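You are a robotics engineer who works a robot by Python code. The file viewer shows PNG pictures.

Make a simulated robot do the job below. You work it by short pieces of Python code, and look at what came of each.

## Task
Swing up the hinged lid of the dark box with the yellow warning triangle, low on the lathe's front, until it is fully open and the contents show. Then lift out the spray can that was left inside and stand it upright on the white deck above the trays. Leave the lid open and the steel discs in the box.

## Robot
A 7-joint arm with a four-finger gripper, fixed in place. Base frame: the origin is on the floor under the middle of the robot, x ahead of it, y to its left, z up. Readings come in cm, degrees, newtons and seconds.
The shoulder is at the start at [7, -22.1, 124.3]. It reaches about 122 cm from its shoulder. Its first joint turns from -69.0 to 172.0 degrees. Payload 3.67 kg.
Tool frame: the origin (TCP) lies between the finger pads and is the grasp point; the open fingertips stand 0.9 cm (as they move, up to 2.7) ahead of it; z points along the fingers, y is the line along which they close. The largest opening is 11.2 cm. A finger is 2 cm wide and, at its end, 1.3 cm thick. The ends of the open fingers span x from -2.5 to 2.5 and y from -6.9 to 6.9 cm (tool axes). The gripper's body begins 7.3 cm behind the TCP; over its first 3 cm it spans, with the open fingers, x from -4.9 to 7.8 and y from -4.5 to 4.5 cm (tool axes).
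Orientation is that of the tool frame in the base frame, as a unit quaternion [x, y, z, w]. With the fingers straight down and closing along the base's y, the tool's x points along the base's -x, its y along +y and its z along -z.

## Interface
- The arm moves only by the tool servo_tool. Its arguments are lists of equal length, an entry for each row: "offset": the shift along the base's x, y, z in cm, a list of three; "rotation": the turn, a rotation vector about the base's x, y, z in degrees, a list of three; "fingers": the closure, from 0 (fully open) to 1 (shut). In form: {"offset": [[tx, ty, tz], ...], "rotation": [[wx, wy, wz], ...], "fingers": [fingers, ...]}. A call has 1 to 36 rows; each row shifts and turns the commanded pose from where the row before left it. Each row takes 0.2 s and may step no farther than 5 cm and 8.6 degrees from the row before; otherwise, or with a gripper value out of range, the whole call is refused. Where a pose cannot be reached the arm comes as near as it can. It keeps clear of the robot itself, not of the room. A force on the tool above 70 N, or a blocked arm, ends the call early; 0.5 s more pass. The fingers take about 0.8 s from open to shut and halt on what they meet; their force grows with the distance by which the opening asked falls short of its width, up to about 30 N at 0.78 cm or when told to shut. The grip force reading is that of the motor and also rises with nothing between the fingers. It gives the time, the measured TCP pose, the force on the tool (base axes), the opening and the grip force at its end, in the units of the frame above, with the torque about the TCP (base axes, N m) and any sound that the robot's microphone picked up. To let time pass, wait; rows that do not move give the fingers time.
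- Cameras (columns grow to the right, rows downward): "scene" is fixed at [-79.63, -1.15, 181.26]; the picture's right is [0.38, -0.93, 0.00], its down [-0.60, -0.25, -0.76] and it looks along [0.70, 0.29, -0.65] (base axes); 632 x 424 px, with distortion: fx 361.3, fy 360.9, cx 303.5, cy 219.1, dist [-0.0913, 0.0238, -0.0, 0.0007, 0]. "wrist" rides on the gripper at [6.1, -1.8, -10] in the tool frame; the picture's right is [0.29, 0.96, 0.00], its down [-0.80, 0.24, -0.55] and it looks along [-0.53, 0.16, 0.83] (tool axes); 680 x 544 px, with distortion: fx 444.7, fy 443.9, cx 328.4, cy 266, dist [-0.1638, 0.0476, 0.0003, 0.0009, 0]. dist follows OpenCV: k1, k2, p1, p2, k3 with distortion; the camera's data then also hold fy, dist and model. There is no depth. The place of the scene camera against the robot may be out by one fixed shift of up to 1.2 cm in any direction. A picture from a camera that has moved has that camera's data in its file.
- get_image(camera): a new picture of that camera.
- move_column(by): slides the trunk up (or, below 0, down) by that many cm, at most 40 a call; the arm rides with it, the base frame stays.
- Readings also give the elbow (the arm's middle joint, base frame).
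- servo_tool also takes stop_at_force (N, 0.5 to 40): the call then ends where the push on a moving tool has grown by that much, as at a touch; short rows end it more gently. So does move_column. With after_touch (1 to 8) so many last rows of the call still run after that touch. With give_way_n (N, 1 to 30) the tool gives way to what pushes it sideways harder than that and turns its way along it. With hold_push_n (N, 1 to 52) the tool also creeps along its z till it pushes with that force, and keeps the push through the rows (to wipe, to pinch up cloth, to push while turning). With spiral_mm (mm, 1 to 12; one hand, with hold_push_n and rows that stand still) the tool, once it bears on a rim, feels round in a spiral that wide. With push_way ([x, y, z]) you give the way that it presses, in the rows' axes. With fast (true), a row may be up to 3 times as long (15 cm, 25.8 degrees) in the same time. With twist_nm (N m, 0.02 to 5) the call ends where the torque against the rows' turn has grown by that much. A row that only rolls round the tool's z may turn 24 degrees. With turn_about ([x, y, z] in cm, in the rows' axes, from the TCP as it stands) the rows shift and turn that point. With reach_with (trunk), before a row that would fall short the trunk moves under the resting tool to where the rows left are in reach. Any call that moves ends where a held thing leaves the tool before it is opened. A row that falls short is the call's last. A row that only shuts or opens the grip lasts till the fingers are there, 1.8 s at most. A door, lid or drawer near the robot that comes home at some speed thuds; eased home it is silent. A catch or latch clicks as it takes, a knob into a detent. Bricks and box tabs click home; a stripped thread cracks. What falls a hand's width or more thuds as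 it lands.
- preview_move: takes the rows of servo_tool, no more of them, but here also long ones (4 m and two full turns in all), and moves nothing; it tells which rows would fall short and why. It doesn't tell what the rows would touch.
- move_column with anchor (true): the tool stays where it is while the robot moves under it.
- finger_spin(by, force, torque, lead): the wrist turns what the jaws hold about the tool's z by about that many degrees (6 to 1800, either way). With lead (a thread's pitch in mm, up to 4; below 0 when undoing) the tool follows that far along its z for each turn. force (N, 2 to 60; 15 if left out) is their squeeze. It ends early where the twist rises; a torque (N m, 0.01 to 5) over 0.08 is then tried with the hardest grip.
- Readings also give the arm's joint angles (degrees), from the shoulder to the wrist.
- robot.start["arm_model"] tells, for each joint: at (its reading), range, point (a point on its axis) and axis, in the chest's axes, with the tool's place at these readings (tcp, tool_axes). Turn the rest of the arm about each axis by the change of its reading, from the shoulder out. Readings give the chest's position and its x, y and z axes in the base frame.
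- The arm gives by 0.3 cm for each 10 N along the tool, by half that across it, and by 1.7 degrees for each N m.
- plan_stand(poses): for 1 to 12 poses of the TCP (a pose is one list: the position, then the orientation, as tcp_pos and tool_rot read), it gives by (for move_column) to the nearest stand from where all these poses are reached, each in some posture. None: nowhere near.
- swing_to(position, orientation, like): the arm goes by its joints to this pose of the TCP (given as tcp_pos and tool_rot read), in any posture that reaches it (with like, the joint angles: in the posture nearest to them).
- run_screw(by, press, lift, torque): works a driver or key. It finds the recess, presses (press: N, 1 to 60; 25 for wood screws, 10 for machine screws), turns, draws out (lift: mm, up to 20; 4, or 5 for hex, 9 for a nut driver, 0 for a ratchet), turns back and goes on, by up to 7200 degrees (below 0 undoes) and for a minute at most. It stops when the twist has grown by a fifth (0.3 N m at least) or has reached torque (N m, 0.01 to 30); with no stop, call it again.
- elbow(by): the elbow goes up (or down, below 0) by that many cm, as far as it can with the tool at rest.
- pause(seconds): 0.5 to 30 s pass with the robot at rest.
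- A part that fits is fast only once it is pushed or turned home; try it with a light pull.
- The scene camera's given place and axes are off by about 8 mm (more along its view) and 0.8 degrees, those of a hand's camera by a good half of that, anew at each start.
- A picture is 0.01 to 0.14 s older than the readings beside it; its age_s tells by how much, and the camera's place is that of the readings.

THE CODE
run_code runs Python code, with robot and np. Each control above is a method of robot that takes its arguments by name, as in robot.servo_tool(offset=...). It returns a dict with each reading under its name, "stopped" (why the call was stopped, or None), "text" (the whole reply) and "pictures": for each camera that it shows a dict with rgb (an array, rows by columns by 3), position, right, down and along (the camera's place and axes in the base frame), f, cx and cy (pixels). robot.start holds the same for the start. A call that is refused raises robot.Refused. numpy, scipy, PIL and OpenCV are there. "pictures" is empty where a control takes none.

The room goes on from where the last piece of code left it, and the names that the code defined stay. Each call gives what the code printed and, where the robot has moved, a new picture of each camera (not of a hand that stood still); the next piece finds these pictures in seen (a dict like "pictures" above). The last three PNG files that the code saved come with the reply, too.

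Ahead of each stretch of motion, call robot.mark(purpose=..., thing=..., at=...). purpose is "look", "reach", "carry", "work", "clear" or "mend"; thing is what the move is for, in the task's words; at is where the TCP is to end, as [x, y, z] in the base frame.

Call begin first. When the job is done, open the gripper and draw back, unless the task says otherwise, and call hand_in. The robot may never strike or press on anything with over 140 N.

Request:
begin()

```text
The code runs in /workdir/runs/start0.
t: 0.0
tcp_pos: [80.47, -36.0, 113.32]
tool_rot: [0.0, 1.0, -0.001, 0.0]
ft_force: [0.3, -0.2, -0.1]
wrist_torque: [-0.04, 0.02, 0.03]
gripper_width: 11.18
finger_force: 0.1
joint angles: [142.6, 9.2, -5.6, 90.8, -5.0, -51.0, -6.9]
elbow: [41.28, -30.46, 162.96]
trunk travel left (down, up): [-69.1, 14.9]
chest position: [0.13, -0.06, 124.25]
chest axes: [[1.0, 0.0004, -0.0002], [-0.0004, 1.0, 0.0004], [0.0002, -0.0004, 1.0]]
at 0 s; pictures: scene, wrist
```

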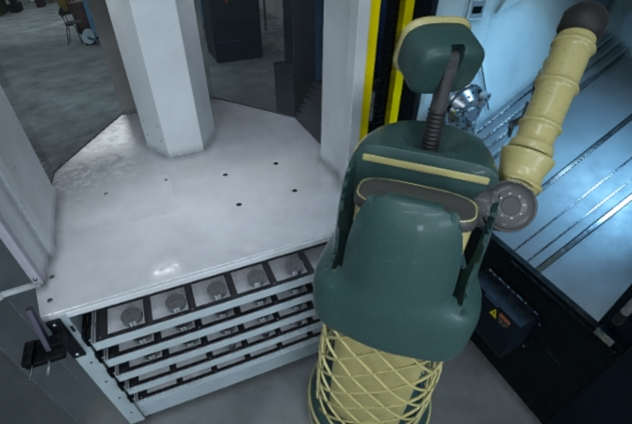

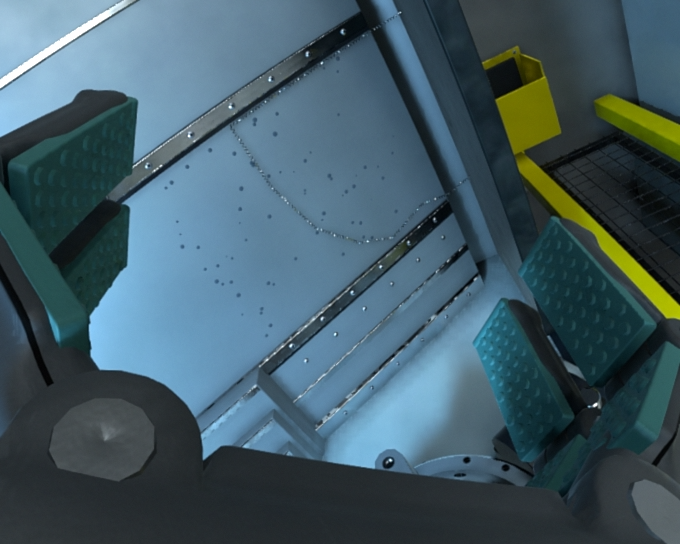

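```python
from PIL import Image
import cv2, json
s=robot.start
for k,v in s.items():
    if k!='pictures': print(k,v)
for c,p in s['pictures'].items():
    print(c,{k:v for k,v in p.items() if k!='rgb'})
im=s['pictures']['scene']['rgb']
Image.fromarray(im).resize((632*2,424*2),Image.LANCZOS).save('a.png')
cr=im[220:424,430:632].astype(float)
cr=(255*(cr/255)**0.55).astype(np.uint8)
Image.fromarray(cr).resize((202*5,204*5),Image.BICUBIC).save('b.png')
```

```text
stopped None
text t: 0.0
tcp_pos: [80.47, -36.0, 113.32]
tool_rot: [0.0, 1.0, -0.001, 0.0]
ft_force: [0.3, -0.2, -0.1]
wrist_torque: [-0.04, 0.02, 0.03]
gripper_width: 11.18
finger_force: 0.1
joint angles: [142.6, 9.2, -5.6, 90.8, -5.0, -51.0, -6.9]
elbow: [41.28, -30.46, 162.96]
trunk travel left (down, up): [-69.1, 14.9]
chest position: [0.13, -0.06, 124.25]
chest axes: [[1.0, 0.0004, -0.0002], [-0.0004, 1.0, 0.0004], [0.0002, -0.0004, 1.0]]
t 0.0
tcp_pos [80.47, -36.0, 113.32]
tool_rot [0.0, 1.0, -0.001, 0.0]
ft_force [0.3, -0.2, -0.1]
wrist_torque [-0.04, 0.02, 0.03]
gripper_width 11.18
finger_force 0.1
joint angles [142.6, 9.2, -5.6, 90.8, -5.0, -51.0, -6.9]
elbow [41.28, -30.46, 162.96]
trunk travel left (down, up) [-69.1, 14.9]
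chest position [0.13, -0.06, 124.25]
chest axes [[1.0, 0.0004, -0.0002], [-0.0004, 1.0, 0.0004], [0.0002, -0.0004, 1.0]]
arm_model {'at': [142.56, 9.25, -5.58, 90.84, -4.99, -51.03, -6.94], 'range': [[-66.0, 170.0], [-23.0, 147.0], [-147.0, 147.0], [2.0, 144.0], [-164.0, 164.0], [-115.0, 115.0], [-172.0, 172.0]], 'point': [[6.98, -13.57, 0.01], [6.98, -22.1, 0.02], [16.33, -24.61, 12.25], [41.03, -30.8, 38.52], [55.12, -32.83, 31.69], [80.31, -35.89, 11.17], [80.31, -35.89, 5.67]], 'axis': [[0.0, -1.0, 0.0004], [0.7941, -0.0002, -0.6078], [0.5999, -0.1604, 0.7838], [0.1744, 0.9824, 0.0676], [0.7719, -0.0938, -0.6288], [-0.1205, -0.9927, 0.0001], [0.0003, -0.0001, -1.0]], 'slides': [False, False, False, False, False, False, False], 'tcp': [80.32, -35.89, -10.98], 'tool_axes': [[-1.0, -0.0004, -0.0003], [-0.0004, 1.0, -0.0001], [0.0003, -0.0001, -1.0]]}
scene {'position': array([-79.63,  -1.15, 181.26]), 'right': array([ 0.3788, -0.9255,  0.    ]), 'down': array([-0.6006, -0.2458, -0.7609]), 'along': array([ 0.7042,  0.2882, -0.6489]), 'f': 361.3, 'cx': 303.5, 'cy': 219.1, 'fy': 360.9, 'dist': array([-0.0913,  0.0238, -0.    ,  0.0007,  0.    ]), 'model': 'radial', 'age_s': 0.08}
wrist {'position': array([ 74.19, -37.87, 123.26]), 'right': array([-2.873e-01,  9.579e-01,  3.000e-04]), 'down': array([0.7973, 0.2389, 0.5543]), 'along': array([ 0.5308,  0.1595, -0.8324]), 'f': 444.7, 'cx': 328.4, 'cy': 266.0, 'fy': 443.9, 'dist': array([-0.1638,  0.0476,  0.0003,  0.0009,  0.    ]), 'model': 'radial', 'age_s': 0.026}
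at 0 s; pictures: a.png, b.png
```

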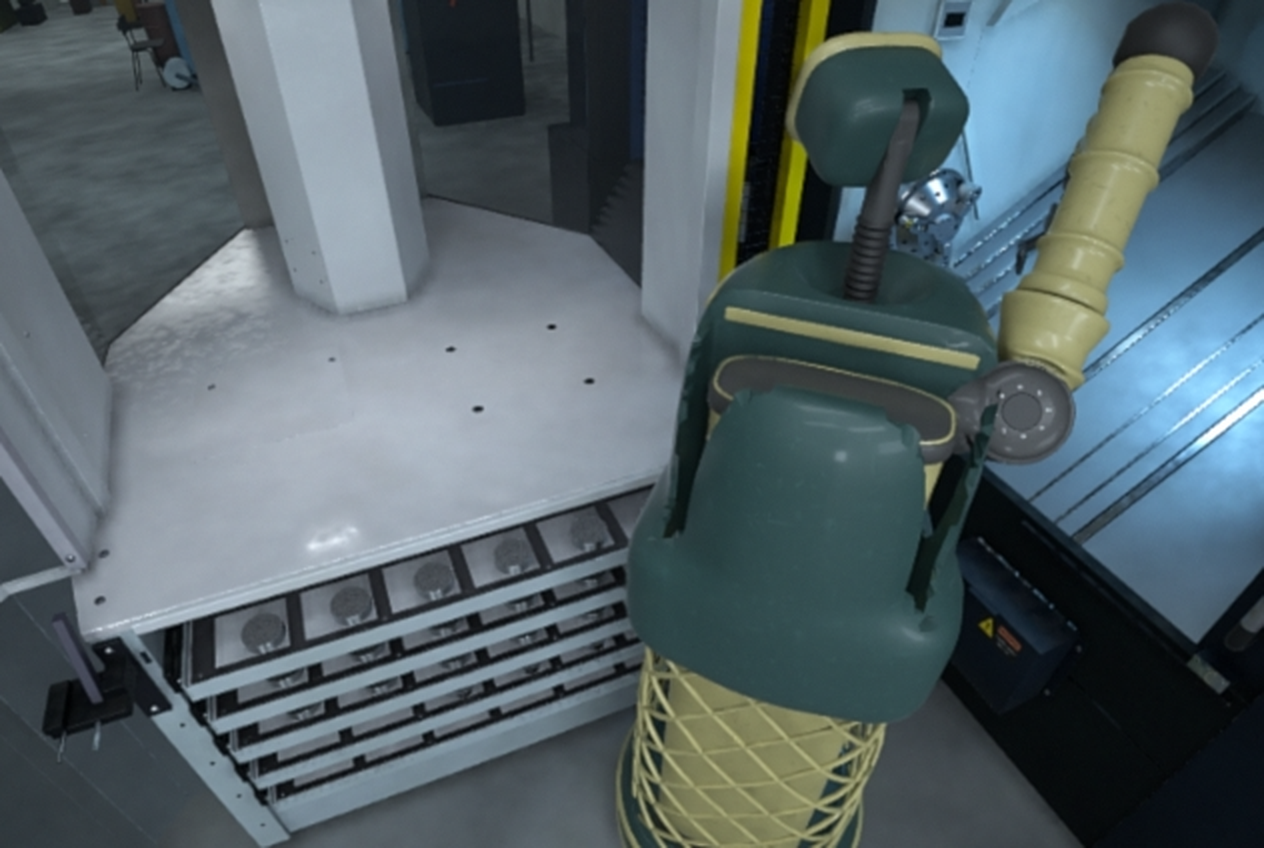

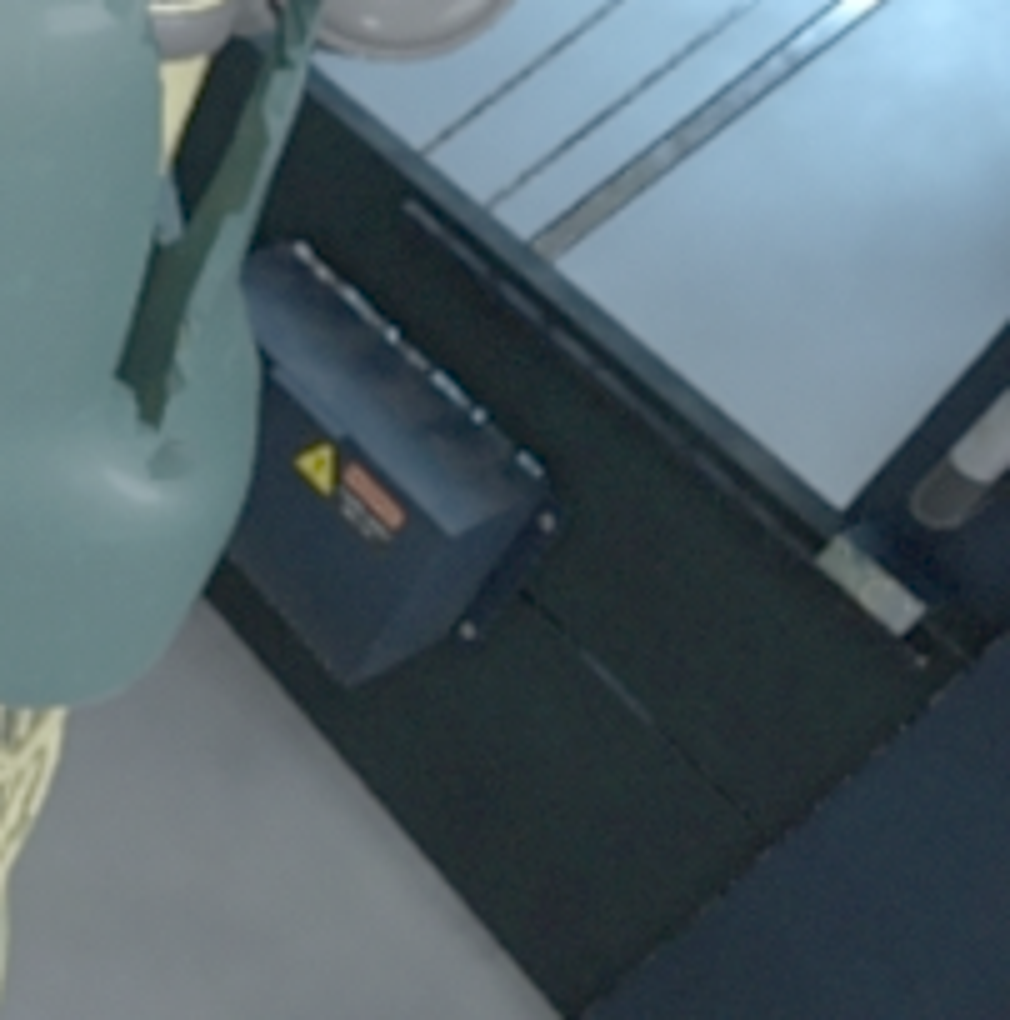

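```python
from scipy.spatial.transform import Rotation as R
np.set_printoptions(precision=2,suppress=True,linewidth=150)
def K(p): return np.array([[p['f'],0,p['cx']],[0,p['fy'],p['cy']],[0,0,1]])
def Rc(p): return np.array([p['right'],p['down'],p['along']]).T
def ray(p,u,v):
    xy=cv2.undistortPointsIter(np.array([[[u,v]]],float),K(p),np.array(p['dist'],float),None,None,(3,100,1e-9))[0,0]
    d=Rc(p)@np.array([xy[0],xy[1],1]); return np.array(p['position'],float),d/np.linalg.norm(d)
def hit(p,u,v,ax,val):
    o,d=ray(p,u,v); return o+d*(val-o[ax])/d[ax]
def proj(p,P):
    P=np.atleast_2d(np.array(P,float)); q=(P-p['position'])@Rc(p)
    uv,_=cv2.projectPoints(q,np.zeros(3),np.zeros(3),K(p),np.array(p['dist'],float)); return uv[:,0]
def tri(obs):
    A=np.zeros((3,3));b=np.zeros(3);rs=[]
    for p,u,v in obs:
        o,d=ray(p,u,v);M=np.eye(3)-np.outer(d,d);A+=M;b+=M@o;rs.append((o,M))
    X=np.linalg.solve(A,b); return X,[round(float(np.linalg.norm(M@(X-o))),2) for o,M in rs]
def grab(cam,n=6):
    ps=[]
    for i in range(n):
        r=robot.get_image(camera=cam); ps.append(r['pictures'][cam])
    p=dict(ps[-1]); p['rgb']=np.mean([q['rgb'].astype(float) for q in ps],0); return p
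def show(p,name,box=None,z=2,g=0.6,grid=0):
    im=np.array(p['rgb'],float)
    if box is None: box=(0,0,im.shape[1],im.shape[0])
    x0,y0,x1,y1=box; c=im[y0:y1,x0:x1]
    c=(255*np.clip(c/255,0,1)**g).astype(np.uint8)
    c=cv2.resize(c,None,fx=z,fy=z,interpolation=cv2.INTER_CUBIC)
    if grid:
        for x in range((x0//grid+1)*grid,x1,grid):
            X=int((x-x0+.5)*z); cv2.line(c,(X,0),(X,8),(255,255,0),1); cv2.putText(c,str(x),(X-12,20),0,0.4,(255,255,0),1)
        for y in range((y0//grid+1)*grid,y1,grid):
            Y=int((y-y0+.5)*z); cv2.line(c,(0,Y),(8,Y),(255,255,0),1); cv2.putText(c,str(y),(10,Y+4),0,0.4,(255,255,0),1)
    Image.fromarray(c).save(name)
S0=grab('scene',12)
W0=s['pictures']['wrist']
show(S0,'a.png',(465,255,555,365),10,0.5,10)
# floor / lathe base line
for u,v in [(430+205/5,220+598/5),(430+565/5,220+1015/5)]:
    print('floor',hit(S0,u,v,2,0))
pts={'hingeL':(430+298/5,220+245/5),'hingeR':(430+545/5,220+475/5),'lidFR':(430+455/5,220+535/5),'botFR':(430+350/5,220+685/5),'sill1':(430+310/5,220+65/5),'sill2':(430+840/5,220+510/5)}
for x in (40,45,50,55,60):
    print(x,{k:hit(S0,*v,0,x) for k,v in pts.items()})
print('traycab floor',hit(S0,145,420,2,0),hit(S0,317,350,2,0))
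for z in (70,80,90,100):
    print(z,[hit(S0,u,v,2,z) for u,v in [(42,318),(333,236),(170,157),(204,151),(320,160),(55,185)]])
```

```text
floor [ 55.47 -48.43   0.  ]
floor [ 20.35 -84.96   0.  ]
40 {'hingeL': array([ 40.  , -35.49,  70.72]), 'hingeR': array([ 40.  , -62.66,  51.9 ]), 'lidFR': array([ 40.  , -59.35,  40.87]), 'botFR': array([ 40.  , -59.57,  13.89]), 'sill1': array([ 40.  , -30.39,  89.26]), 'sill2': array([ 40.  , -83.78,  57.5 ])}
45 {'hingeL': array([ 45.  , -36.92,  66.1 ]), 'hingeR': array([ 45.  , -65.23,  46.49]), 'lidFR': array([ 45.  , -61.78,  35.  ]), 'botFR': array([ 45.  , -62.01,   6.9 ]), 'sill1': array([ 45.  , -31.61,  85.42]), 'sill2': array([ 45.  , -87.23,  52.33])}
50 {'hingeL': array([ 50.  , -38.36,  61.48]), 'hingeR': array([ 50.  , -67.8 ,  41.09]), 'lidFR': array([ 50.  , -64.21,  29.13]), 'botFR': array([ 50.  , -64.45,  -0.1 ]), 'sill1': array([ 50.  , -32.83,  81.57]), 'sill2': array([ 50.  , -90.68,  47.16])}
55 {'hingeL': array([ 55.  , -39.79,  56.86]), 'hingeR': array([ 55.  , -70.37,  35.68]), 'lidFR': array([ 55.  , -66.64,  23.27]), 'botFR': array([ 55.  , -66.89,  -7.09]), 'sill1': array([ 55.  , -34.06,  77.73]), 'sill2': array([ 55.  , -94.14,  41.99])}
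60 {'hingeL': array([ 60.  , -41.23,  52.24]), 'hingeR': array([ 60.  , -72.94,  30.27]), 'lidFR': array([ 60.  , -69.07,  17.4 ]), 'botFR': array([ 60.  , -69.33, -14.09]), 'sill1': array([ 60.  , -35.28,  73.88]), 'sill2': array([ 60.  , -97.59,  36.81])}
traycab floor [-49.63  93.49   0.  ] [17.62 30.69  0.  ]
70 [array([-48.7 , 117.16,  70.  ]), array([35.28, 31.53, 70.  ]), array([ 64.2, 145.2,  70. ]), array([ 77.89, 129.75,  70.  ]), array([94.52, 59.62, 70.  ]), array([ 15.62, 188.4 ,  70.  ])]
80 [array([-51.48, 106.53,  80.  ]), array([24.95, 28.59, 80.  ]), array([ 51.28, 132.05,  80.  ]), array([ 63.73, 117.98,  80.  ]), array([78.86, 54.16, 80.  ]), array([  7.06, 171.36,  80.  ])]
90 [array([-54.26,  95.89,  90.  ]), array([14.62, 25.65, 90.  ]), array([ 38.35, 118.89,  90.  ]), array([ 49.57, 106.22,  90.  ]), array([63.21, 48.7 , 90.  ]), array([ -1.5 , 154.33,  90.  ])]
100 [array([-57.04,  85.26, 100.  ]), array([  4.29,  22.72, 100.  ]), array([ 25.42, 105.74, 100.  ]), array([ 35.42,  94.45, 100.  ]), array([ 47.56,  43.23, 100.  ]), array([-10.07, 137.29, 100.  ])]
at 0 s; pictures: a.png
```

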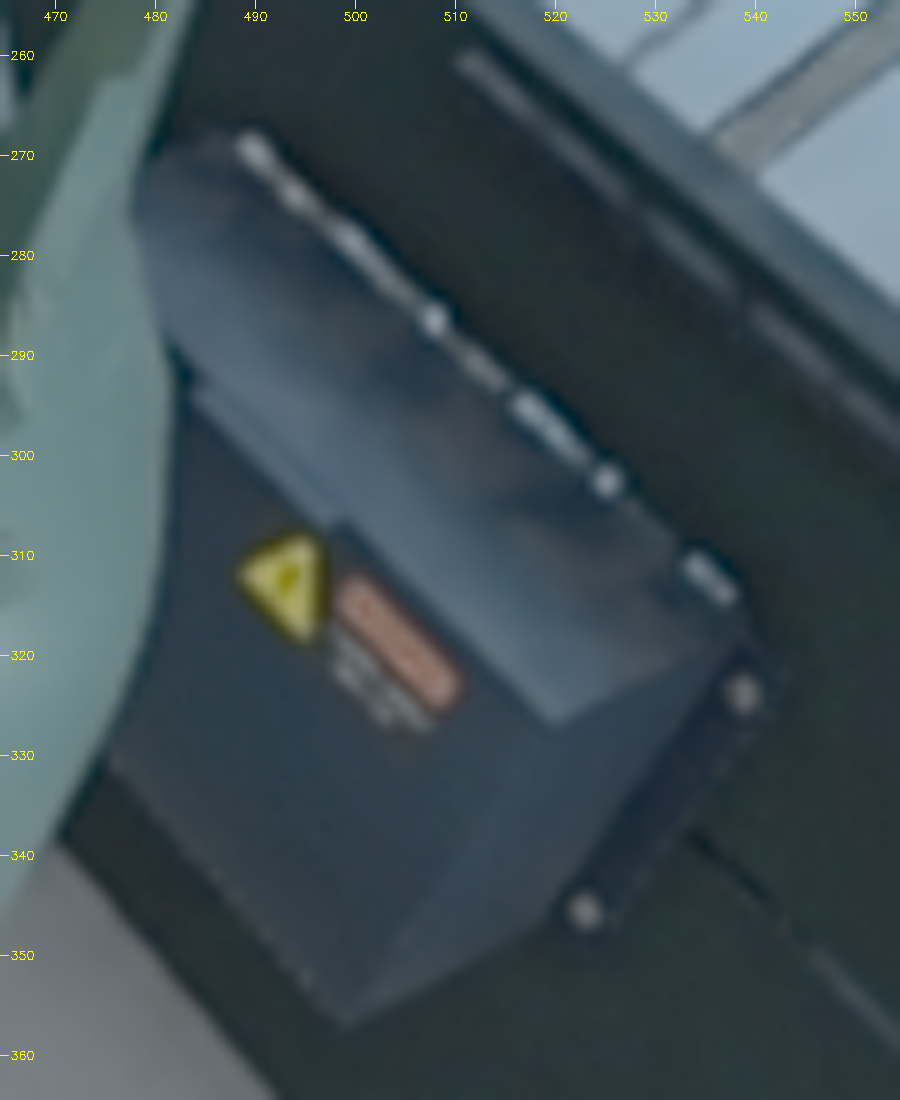

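```python
def yaw_of(p,a,b,z=0):
    A=hit(p,*a,2,z);B=hit(p,*b,2,z);d=B-A;return np.degrees(np.arctan2(d[1],d[0]))
print(yaw_of(S0,(537,314),(489.5,269.5)),yaw_of(S0,(598,322),(492,233)),yaw_of(S0,(543,423),(471,339.6)),yaw_of(S0,(42,320),(333,237)))
TH=np.radians(-44)
A=np.array([np.cos(TH),np.sin(TH),0]);B=np.array([-np.sin(TH),np.cos(TH),0]);Z=np.array([0,0,1.])
M=np.array([A,B,Z])
def rm(P): return M@np.array(P,float)
def bs(P): return M.T@np.array(P,float)
def hitr(p,u,v,ax,val):
    o,d=ray(p,u,v);o=rm(o);d=rm(d); return o+d*(val-o[ax])/d[ax]
pts={'hL':(489.5,269.5),'hR':(537,314),'sill1':(492,233),'sill2':(598,322),'bolt1':(539,324),'bolt2':(523,345.5),'base':(471,339.6)}
for a in (50,55,60,65,70):
    print(a,{k:hitr(S0,*v,0,a) for k,v in pts.items()})
    b=hitr(S0,537,314,0,a)[1]
    print('    ',[hitr(S0,*v,1,b-0.5) for v in [(520,327),(499,357),(519,346)]])
print('tcp',rm(s['tcp_pos']),'elbow',rm(s['elbow']),'sh',rm([7,-22.1,124.3]),'cam',rm(S0['position']))
show(S0,'a.png',(330,0,632,260),4,0.7,20)
show(W0,'b.png',None,2,0.8,50)
show(S0,'c.png',(440,200,632,424),5,0.5,20)
```

```text
46.12223655354871 46.353370776216984 46.124430313237795 -45.37186255685035
50 {'hL': array([50.  ,  0.38, 73.93]), 'hR': array([ 50.  , -23.29,  73.98]), 'sill1': array([50.  ,  5.99, 89.16]), 'sill2': array([ 50.  , -38.58,  89.4 ]), 'bolt1': array([ 50.  , -25.78,  71.01]), 'bolt2': array([ 50.  , -25.89,  56.42]), 'base': array([50.  , -7.14, 32.82])}
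     [array([ 41.93, -23.79,  71.66]), array([ 42.34, -23.79,  50.17]), array([ 53.68, -23.79,  50.1 ])]
55 {'hL': array([55.  ,  3.04, 68.89]), 'hR': array([ 55.  , -21.74,  68.94]), 'sill1': array([55.  ,  8.91, 84.84]), 'sill2': array([ 55.  , -37.75,  85.08]), 'bolt1': array([ 55.  , -24.35,  65.83]), 'bolt2': array([ 55.  , -24.47,  50.56]), 'base': array([55.  , -4.84, 25.85])}
     [array([ 46.62, -22.24,  66.43]), array([ 47.05, -22.24,  43.92]), array([ 58.93, -22.24,  43.85])]
60 {'hL': array([60.  ,  5.69, 63.85]), 'hR': array([ 60. , -20.2,  63.9]), 'sill1': array([60.  , 11.83, 80.51]), 'sill2': array([ 60.  , -36.93,  80.77]), 'bolt1': array([ 60.  , -22.93,  60.65]), 'bolt2': array([ 60.  , -23.05,  44.7 ]), 'base': array([60.  , -2.54, 18.88])}
     [array([ 51.31, -20.7 ,  61.21]), array([ 51.76, -20.7 ,  37.66]), array([ 64.18, -20.7 ,  37.59])]
65 {'hL': array([65.  ,  8.35, 58.81]), 'hR': array([ 65.  , -18.66,  58.86]), 'sill1': array([65.  , 14.75, 76.19]), 'sill2': array([ 65.  , -36.1 ,  76.46]), 'bolt1': array([ 65.  , -21.5 ,  55.47]), 'bolt2': array([ 65.  , -21.63,  38.83]), 'base': array([65.  , -0.24, 11.91])}
     [array([ 56.  , -19.16,  55.98]), array([ 56.47, -19.16,  31.41]), array([ 69.44, -19.16,  31.34])]
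70 {'hL': array([70.  , 11.  , 53.77]), 'hR': array([ 70.  , -17.12,  53.83]), 'sill1': array([70.  , 17.66, 71.86]), 'sill2': array([ 70.  , -35.28,  72.14]), 'bolt1': array([ 70.  , -20.08,  50.3 ]), 'bolt2': array([ 70.  , -20.21,  32.97]), 'base': array([70.  ,  2.06,  4.94])}
     [array([ 60.69, -17.62,  50.75]), array([ 61.19, -17.62,  25.16]), array([ 74.69, -17.62,  25.09])]
tcp [ 82.89  30.   113.32] elbow [ 50.85   6.76 162.96] sh [ 20.39 -11.03 124.3 ] cam [-56.48 -56.14 181.26]
at 0 s; pictures: a.png, b.png, c.png
```

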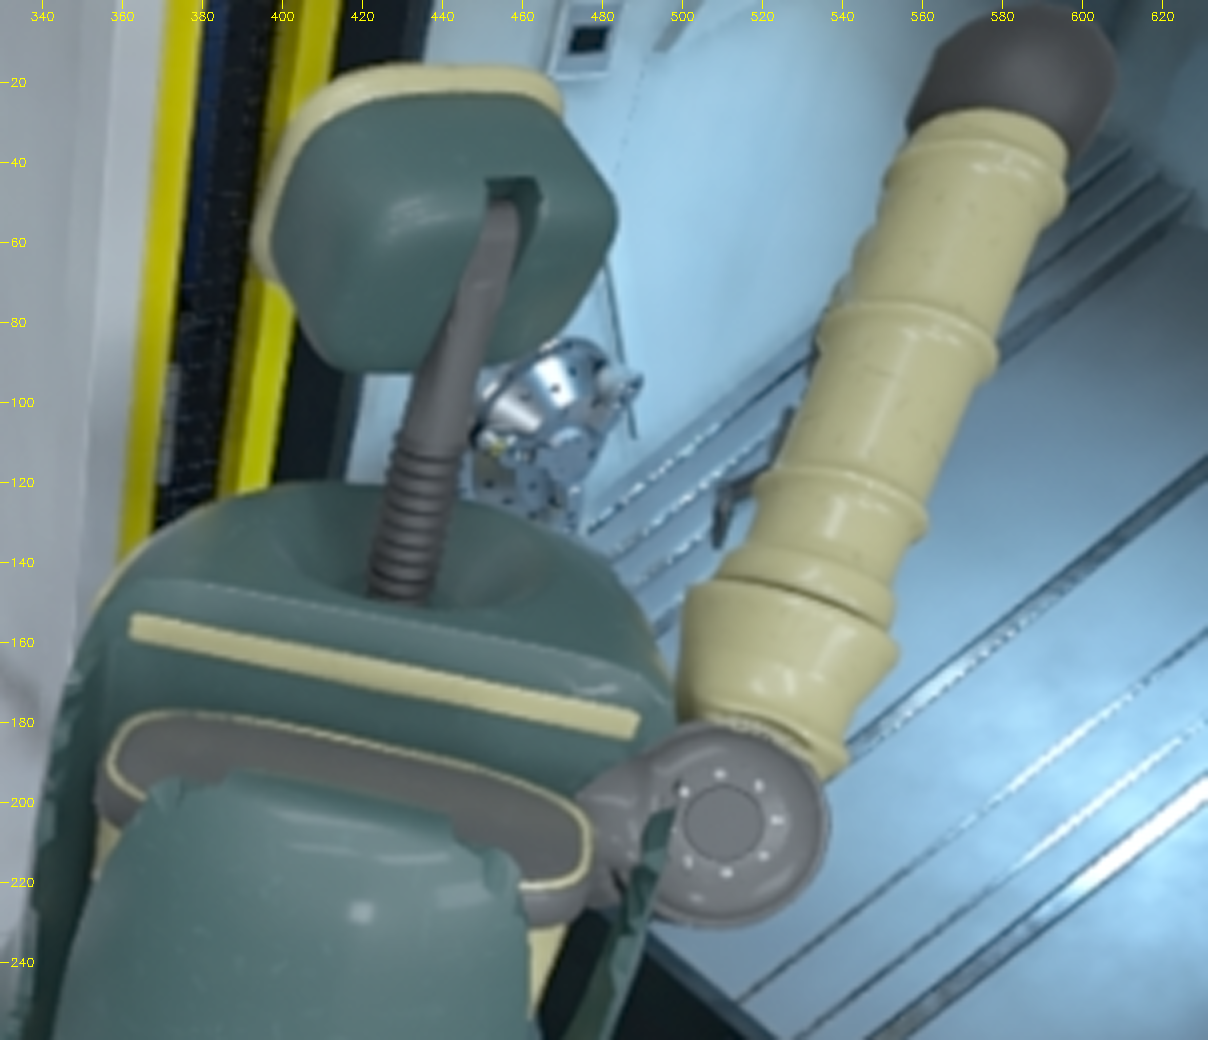

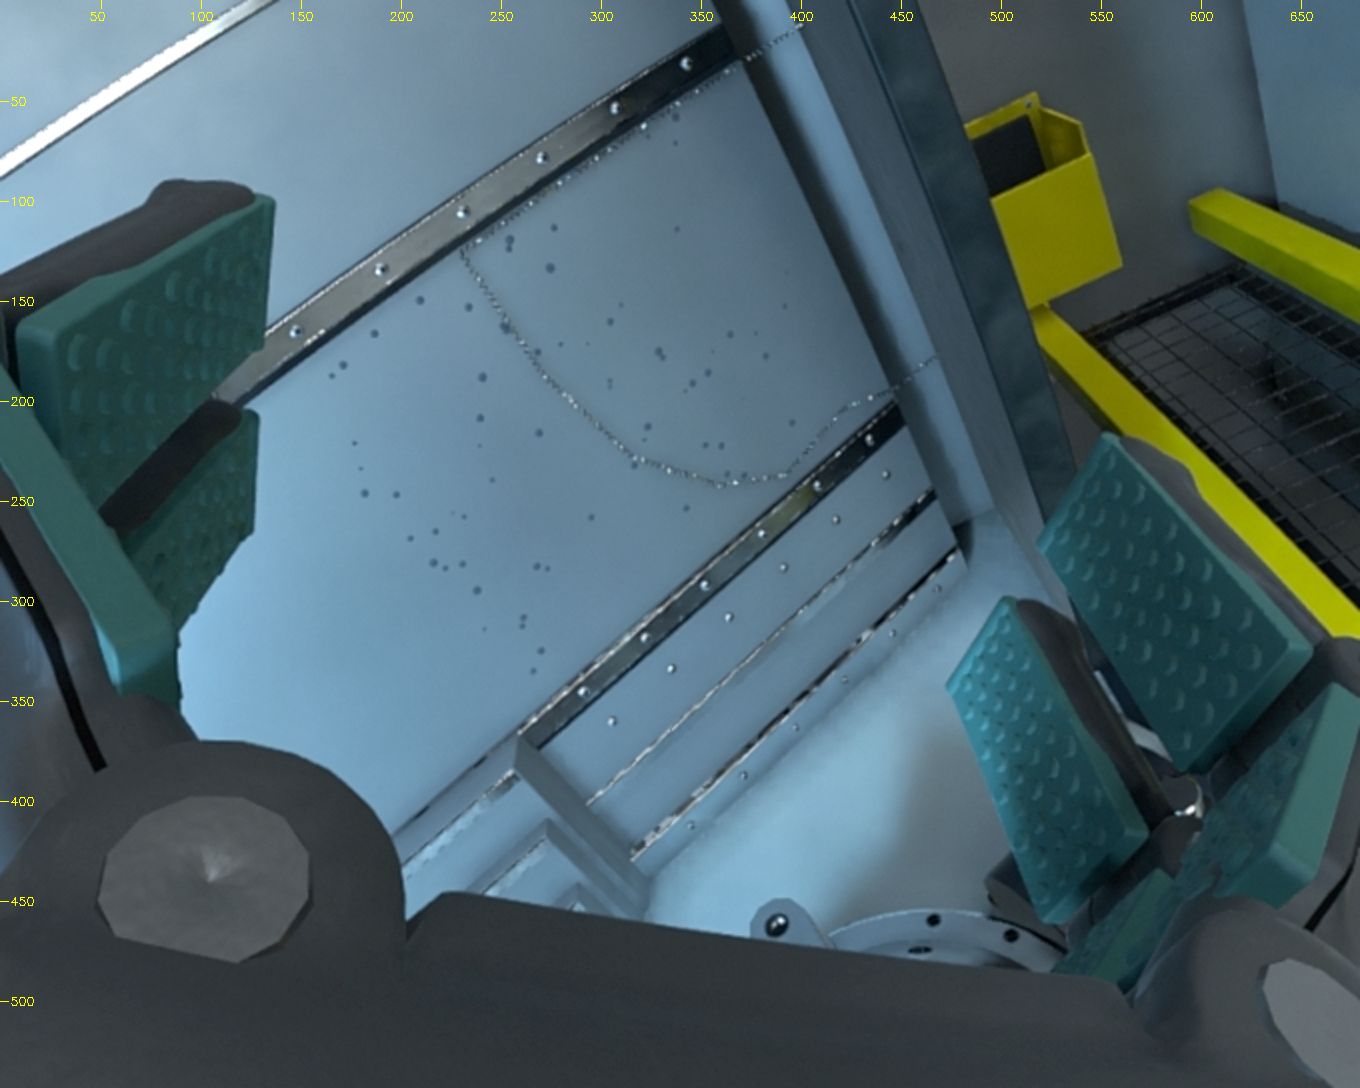

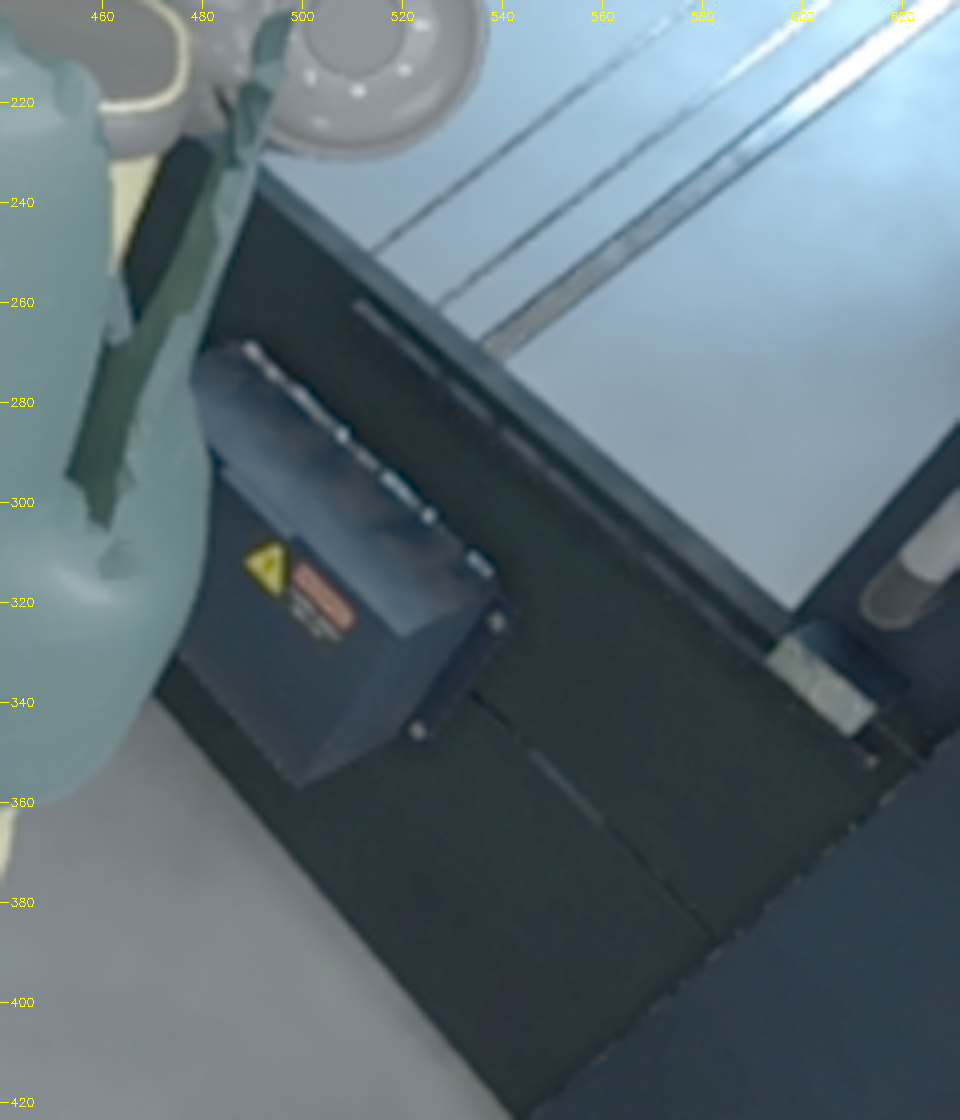

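```python
def az(p,u,v):
    o,d=ray(p,u,v);o=rm(o);d=rm(d);return o[[0,2]],d[[0,2]]/np.linalg.norm(d[[0,2]])
def x2(r1,r2):
    t=np.linalg.solve(np.array([r1[1],-r2[1]]).T,r2[0]-r1[0]);return r1[0]+t[0]*r1[1]
for w in [(423,0),(513,245),(457,0),(538,235),(392,0),(500,255),(372,0),(358,0)]:
    print(w,x2(az(W0,*w),az(S0,560,290)),x2(az(W0,*w),az(S0,556,293)))
# left jamb
for a in (55,60,65):
    print(a,[hitr(S0,u,v,0,a) for u,v in [(436,10),(417,115),(413,5),(398,115),(380,5),(370,5),(356,5)]])
print([hitr(W0,u,v,0,55) for u,v in [(518,50),(545,80),(560,132),(520,155),(670,305)]])
print([hitr(W0,u,v,2,0) for u,v in [(518,50),(545,80),(560,132),(520,155),(598,105),(622,0),(640,100)]])
print('door',[hitr(S0,u,v,0,57) for u,v in [(598,322),(631,285)]])
print('right thing',[hitr(S0,u,v,0,a) for a in (30,45,57) for u,v in [(550,420),(631,345)]])
```

```text
(423, 0) [71.36 70.86] [71.01 68.65]
(513, 245) [72.19 70.14] [71.87 67.88]
(457, 0) [68.61 73.23] [68.15 71.17]
(538, 235) [69.   72.89] [68.56 70.81]
(392, 0) [74.05 68.53] [73.81 66.18]
(500, 255) [74.23 68.37] [74.   66.01]
(372, 0) [75.9  66.94] [75.73 64.48]
(358, 0) [77.25 65.77] [77.14 63.23]
55 [array([ 55.  ,  67.4 , 155.25]), array([ 55.  ,  66.42, 110.92]), array([ 55.  ,  81.99, 154.74]), array([ 55.  ,  79.98, 105.22]), array([ 55.  , 106.46, 150.93]), array([ 55.  , 115.15, 149.61]), array([ 55.  , 128.57, 147.58])]
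60 [array([ 60.  ,  72.94, 154.08]), array([ 60.  ,  71.92, 107.77]), array([ 60.  ,  88.18, 153.55]), array([ 60.  ,  86.08, 101.81]), array([ 60.  , 113.75, 149.57]), array([ 60.  , 122.83, 148.19]), array([ 60.  , 136.85, 146.07])]
65 [array([ 65.  ,  78.48, 152.92]), array([ 65.  ,  77.42, 104.61]), array([ 65.  ,  94.38, 152.36]), array([65.  , 92.19, 98.4 ]), array([ 65.  , 121.04, 148.21]), array([ 65.  , 130.52, 146.77]), array([ 65.  , 145.14, 144.56])]
[array([55.  , 48.13, 41.84]), array([55.  , 52.1 , 50.45]), array([55.  , 61.95, 50.29]), array([55.  , 80.32, 16.78]), array([55.  , 80.21, 78.25])]
[array([42.32, 60.37,  0.  ]), array([37.9 , 71.36,  0.  ]), array([37.99, 87.91,  0.  ]), array([51.11, 89.15,  0.  ]), array([25.35, 85.24,  0.  ]), array([12.73, 60.64,  0.  ]), array([13.06, 89.55,  0.  ])]
door [array([ 57.  , -37.42,  83.36]), array([ 57.  , -37.23, 102.02])]
right thing [array([ 30.  , -50.61,  64.67]), array([ 30.  , -49.72, 107.79]), array([ 45.  , -49.65,  44.45]), array([ 45.  , -48.6 ,  95.04]), array([ 57.  , -48.88,  28.27]), array([ 57.  , -47.71,  84.85])]
at 0 s; pictures: none, as the robot has not moved
```

```python
from scipy.spatial.transform import Slerp
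from scipy.interpolate import PchipInterpolator, CubicSpline
cur=dict(s)
def Rtool(tilt=0,yaw=0,roll=0):
    # fingers down, camera on -a side; tilt>0 swings the fingers toward +a ; yaw about vertical
    R0=np.array([[-1,0,0],[0,1,0],[0,0,-1.]]).T
    Rr=R.from_euler('z',yaw,degrees=True).as_matrix()@R.from_euler('y',-tilt,degrees=True).as_matrix()@R0@R.from_euler('z',roll,degrees=True).as_matrix()
    return R.from_matrix(M.T@Rr)
cmdP=np.array(s['tcp_pos']);cmdR=R.from_quat(s['tool_rot']);cmdF=0.
def rows_from(Ps,Rs,Fs,P0=None,R0=None):
    P=cmdP if P0 is None else P0;Q=cmdR if R0 is None else R0
    off=[];rot=[]
    for p,q in zip(Ps,Rs):
        off.append([float(x) for x in p-P]);rot.append([float(x) for x in (q*Q.inv()).as_rotvec(degrees=True)]);P=p;Q=q
    return dict(offset=off,rotation=rot,fingers=[float(np.clip(f,0,1)) for f in Fs])
def path(goal,Rg=None,f=None,via=(),step=3.5,ang=6.5,nmin=3):
    # bezier in room coords, eased
    Rg=cmdR if Rg is None else Rg; f=cmdF if f is None else f
    C=np.array([cmdP]+[bs(v) for v in via]+[bs(goal)])
    def bez(t):
        c=C.copy()
        while len(c)>1: c=c[:-1]*(1-t)+c[1:]*t
        return c[0]
    sl=Slerp([0,1],R.concatenate([cmdR,Rg]))
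    for n in range(nmin,37):
        t=np.arange(1,n+1)/n; t=0.5*t+0.5*(3*t*t-2*t**3); t=np.clip(t,0,1)
        rw=rows_from([bez(x) for x in t],[sl(x) for x in t],cmdF+(f-cmdF)*t)
        if np.linalg.norm(rw['offset'],axis=1).max()<=step and np.linalg.norm(rw['rotation'],axis=1).max()<=ang: break
    return rw
def rep(r):
    Q=M@R.from_quat(r['tool_rot']).as_matrix()
    print('stopped',r['stopped'],'| tcp room',rm(r['tcp_pos']),'z',Q[:,2],'x',Q[:,0],'| F room',rm(r['ft_force']),'T',rm(r['wrist_torque']),'| w',r['gripper_width'],r['finger_force'],'| elbow',rm(r['elbow']),r['joint angles'],'chest',r['chest position'][2])
    for l in r['text'].split('\n'):
        if not l.startswith(('t:','tcp_pos','tool_rot','ft_force:','wrist_torque','gripper_width','finger_force','joint angles','elbow','trunk travel','chest')): print('   ',l)
def go(rw,**kw):
    global cmdP,cmdR,cmdF,cur
    r=robot.servo_tool(**rw,**kw);cur=r
    if r['stopped'] or kw.get('give_way_n') or kw.get('hold_push_n'):
        cmdP=np.array(r['tcp_pos']);cmdR=R.from_quat(r['tool_rot'])
    else:
        cmdP=cmdP+np.sum(rw['offset'],0)
        for w in rw['rotation']: cmdR=R.from_rotvec(w,degrees=True)*cmdR
    cmdF=rw['fingers'][-1];rep(r);return r
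rw=path([47,-3,72],Rtool(8),0,via=[[52,14,108]])
print(len(rw['offset']))
pv=robot.preview_move(**rw);print(pv)
```

```text
24
{'stopped': None, 'text': 'would fall short: row 15, 16, 17, 18, 19, 20 (row 15: joint 4 at its end (1 is at the shoulder); short by 0.8 cm and 1.0 degrees; another posture of the arm reaches the last pose; with reach_with the robot looks for a place from which the rows are in reach)', 'would fall short': 'row 15, 16, 17, 18, 19, 20 (row 15: joint 4 at its end (1 is at the shoulder); short by 0.8 cm and 1.0 degrees; another posture of the arm reaches the last pose; with reach_with the robot looks for a place from which the rows are in reach)', 'pictures': {}}
at 0 s; pictures: scene, wrist
```

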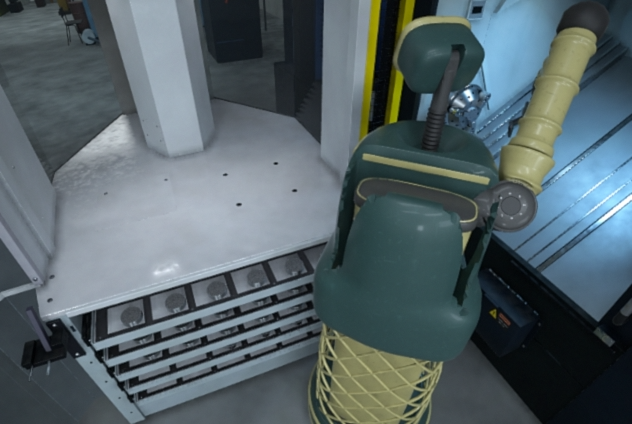

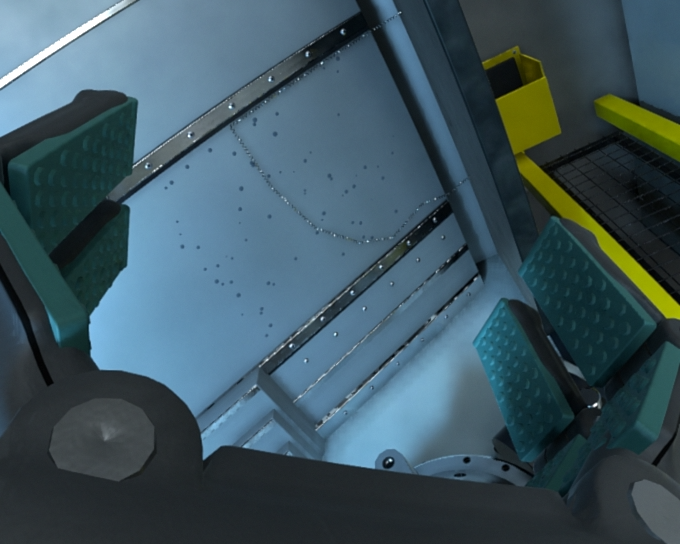

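```python
am=s['arm_model']
def fk(q,ch=124.25):
    Rm=np.eye(3);t=np.zeros(3);pts=[];axs=[]
    for i in range(7):
        p=Rm@np.array(am['point'][i])+t;a=Rm@np.array(am['axis'][i]);a/=np.linalg.norm(a)
        pts.append(p);axs.append(a)
        Ri=R.from_rotvec(a*np.radians(q[i]-am['at'][i])).as_matrix()
        Rm=Ri@Rm;t=Ri@(t-p)+p
    c=np.array([0.13,-0.06,ch])
    return Rm@np.array(am['tcp'])+t+c,Rm@np.array(am['tool_axes']).T,np.array(pts)+c,np.array(axs)
rng=np.array(am['range'])
def ik(q,P,Q,ch=124.25):
    q=np.array(q,float)
    for it in range(60):
        p,r,pts,ax=fk(q,ch)
        e=np.r_[P-p,30*(Q*R.from_matrix(r).inv()).as_rotvec()]
        if np.linalg.norm(e)<0.02:break
        J=np.vstack([np.cross(ax,p-pts).T,30*ax.T])
        dq=J.T@np.linalg.solve(J@J.T+1.0*np.eye(6),e)
        q=np.clip(q+np.degrees(np.clip(dq,-.2,.2)),rng[:,0],rng[:,1])
    return q,np.linalg.norm(e)
def sim(rw,every=3,q=None,P=None,Q=None,ch=None):
    q=cur['joint angles'] if q is None else q;P=cmdP.copy() if P is None else P;Q=cmdR if Q is None else Q
    ch=cur['chest position'][2] if ch is None else ch
    n=len(rw['offset'])
    for i,(o,w) in enumerate(zip(rw['offset'],rw['rotation'])):
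        P=P+o;Q=R.from_rotvec(w,degrees=True)*Q;q,e=ik(q,P,Q,ch);pts=fk(q,ch)[2]
        if i%every==0 or i==n-1: print(i+1,rm(P).round(0),'q',q.round(0),'elb',rm(pts[3]).round(0),'wr',rm(pts[5]).round(0),round(e,1))
    return q
rw=path([49,-3,69],Rtool(8),0,via=[[60,22,92]])
print(len(rw['offset']));print(robot.preview_move(**rw)['text']);sim(rw)
```

```text
24
every row is in reach
1 [ 82.  30. 112.] q [143.   9.  -6.  93.  -5. -49.  -6.] elb [ 51.   7. 163.] wr [ 82.  30. 134.] 0.0
4 [ 78.  28. 108.] q [144.   7.  -7. 102.  -3. -41.  -2.] elb [ 49.   7. 164.] wr [ 77.  28. 130.] 0.0
7 [ 72.  25. 103.] q [144.   5.  -7. 112.  -1. -30.   3.] elb [ 48.   9. 164.] wr [ 71.  25. 125.] 0.0
10 [67. 21. 96.] q [141.   4.  -8. 122.   2. -16.   7.] elb [ 49.  11. 162.] wr [ 65.  21. 118.] 0.0
13 [61. 16. 89.] q [136.   5.  -8. 130.   5.  -1.  10.] elb [ 52.  12. 159.] wr [ 60.  16. 111.] 0.0
16 [57. 10. 82.] q [127.   9.  -8. 136.   7.  14.  12.] elb [ 57.  13. 152.] wr [ 54.  10. 105.] 0.0
19 [53.  5. 76.] q [117.  15.  -7. 139.   7.  29.  14.] elb [ 63.  11. 144.] wr [50.  4. 98.] 0.0
22 [50. -0. 71.] q [108.  22.  -7. 139.   4.  39.  16.] elb [ 68.   8. 136.] wr [47. -1. 93.] 0.0
24 [49. -3. 69.] q [104.  25.  -7. 138.   3.  43.  17.] elb [ 69.   5. 132.] wr [46. -3. 91.] 0.0
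at 0 s; pictures: scene, wrist
```

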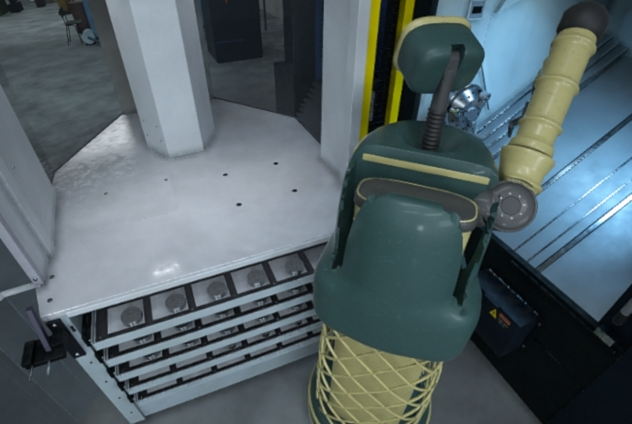

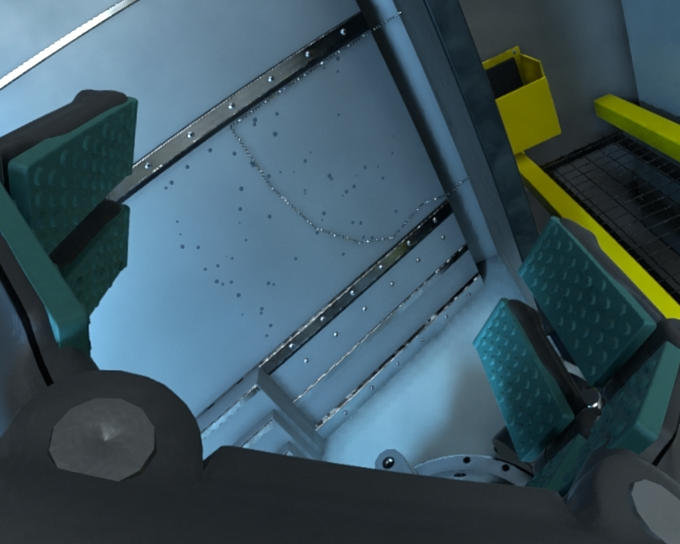

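```python
def mark(p,t,at): robot.mark(purpose=p,thing=t,at=[float(x) for x in bs(at)])
mark('reach','hinged lid of the dark box',[49,-3,69])
r=go(rw)
W1=grab('wrist',6);S1=grab('scene',6)
show(W1,'a.png',None,2,0.6,50)
```

```text
stopped None | tcp room [48.89 -3.04 68.99] z [ 0.14  0.   -0.99] x [-0.99  0.   -0.14] | F room [-0.5  -0.06  0.3 ] T [-0.02 -0.02  0.01] | w 11.18 0.1 | elbow [ 69.42   4.88 132.05] [103.9, 25.1, -6.5, 138.1, 2.6, 43.0, 16.2] chest 124.25
    joints allow a turn about the tool's z of: [230.0, -130.0]
at 5 s; pictures: scene, wrist, a.png
```

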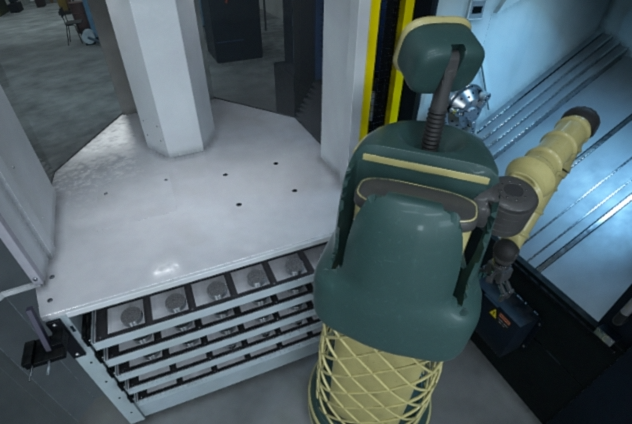

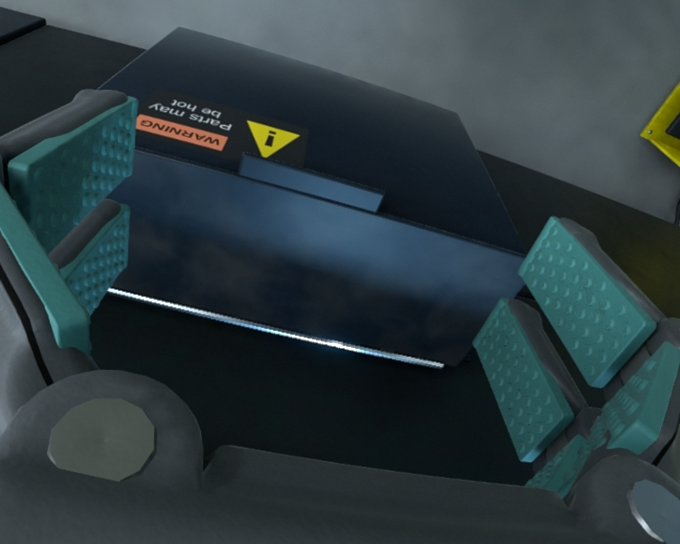

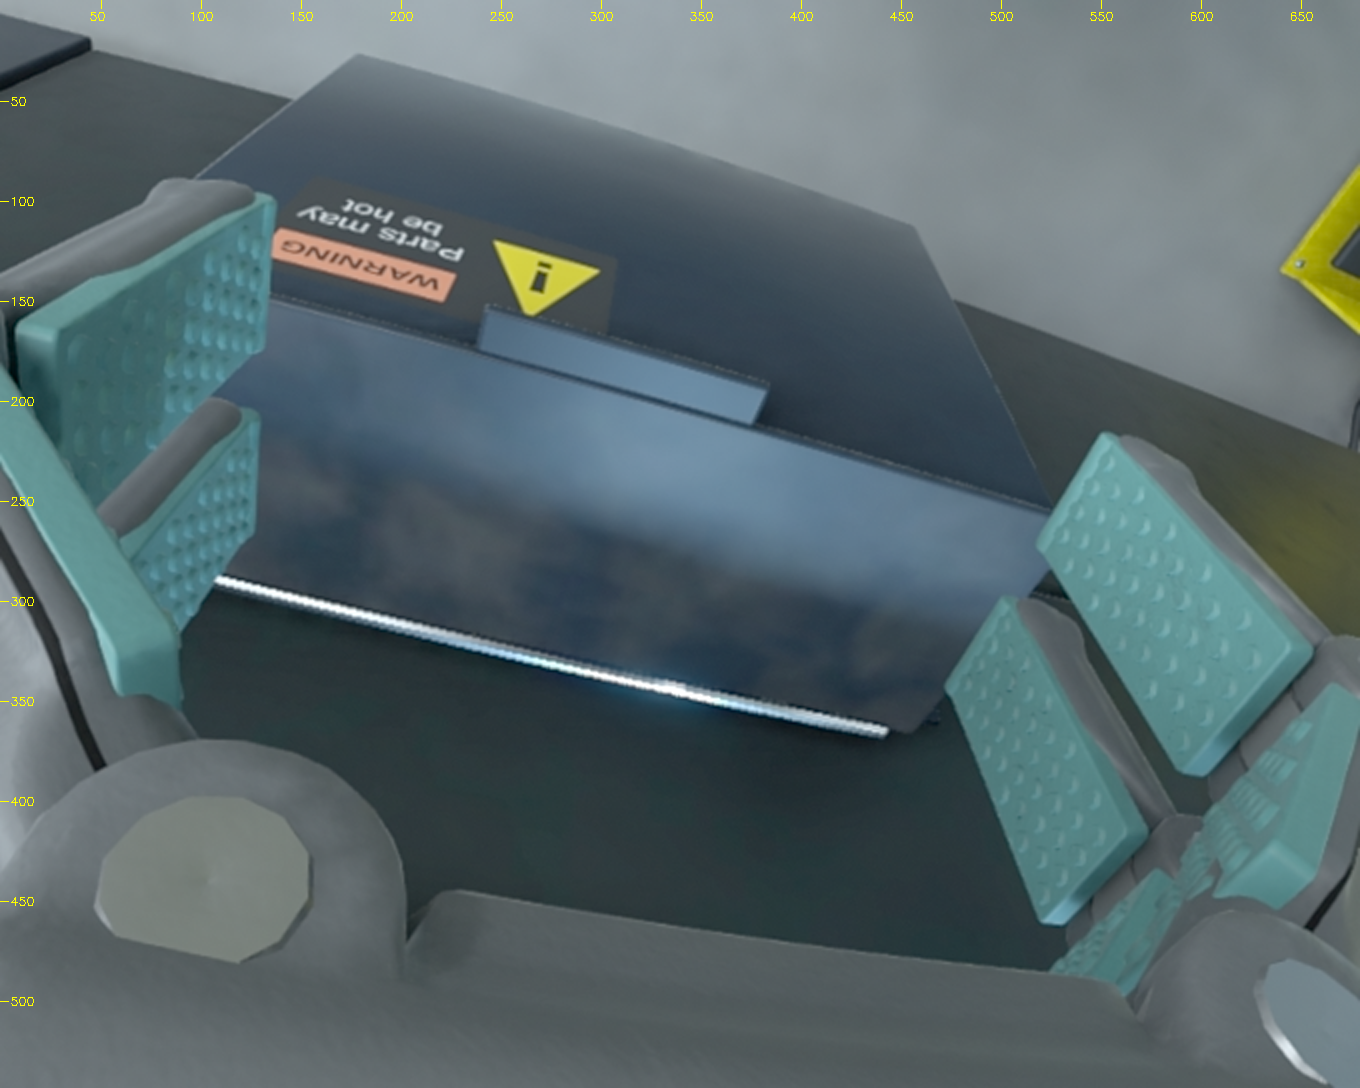

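```python
def trir(obs):
    X,e=tri(obs);return rm(X),e
for n,w,sc in [('hingeL',(443,366),(488.5,268.5)),('tabR tip',(243,153),(497,307.5)),('tabL tip',(384,191),(483.5,294)),('tabR root',(238,175),(499.5,306)),('tri',(271,137),(493.3,312.5)),('botR',(178,27),(499,357)),('warn L',(225,143),(499,313.5))]:
    print(n,trir([(W1,*w),(S0,*sc)]))
print('yaw',yaw_of(W1,(108,289),(443,366)),yaw_of(W1,(135,148),(523,255)),yaw_of(W1,(178,27),(457,113)))
print('floorline',hitr(W1,50,26,2,0),hitr(W1,480,151,2,0))
show(W1,'a.png',(220,110,400,230),6,0.6,10)
show(W1,'b.png',(400,230,560,390),6,0.45,10)
```

```text
hingeL (array([62.91,  8.33, 60.44]), [0.47, 0.47])
tabR tip (array([54.59, -7.38, 55.3 ]), [0.5, 0.5])
tabL tip (array([53.57,  0.41, 56.69]), [0.64, 0.64])
tabR root (array([56.05, -7.37, 55.42]), [0.5, 0.5])
tri (array([55.98, -6.37, 49.67]), [0.6, 0.6])
botR (array([ 55.72, -18.85,  31.54]), [0.67, 0.67])
warn L (array([55.94, -8.9 , 52.08]), [0.42, 0.42])
yaw 45.58294913558172 45.723648459295354 45.59162108425565
floorline [ 69.63 -50.38   0.  ] [70.32 31.02  0.  ]
at 5 s; pictures: a.png, b.png
```

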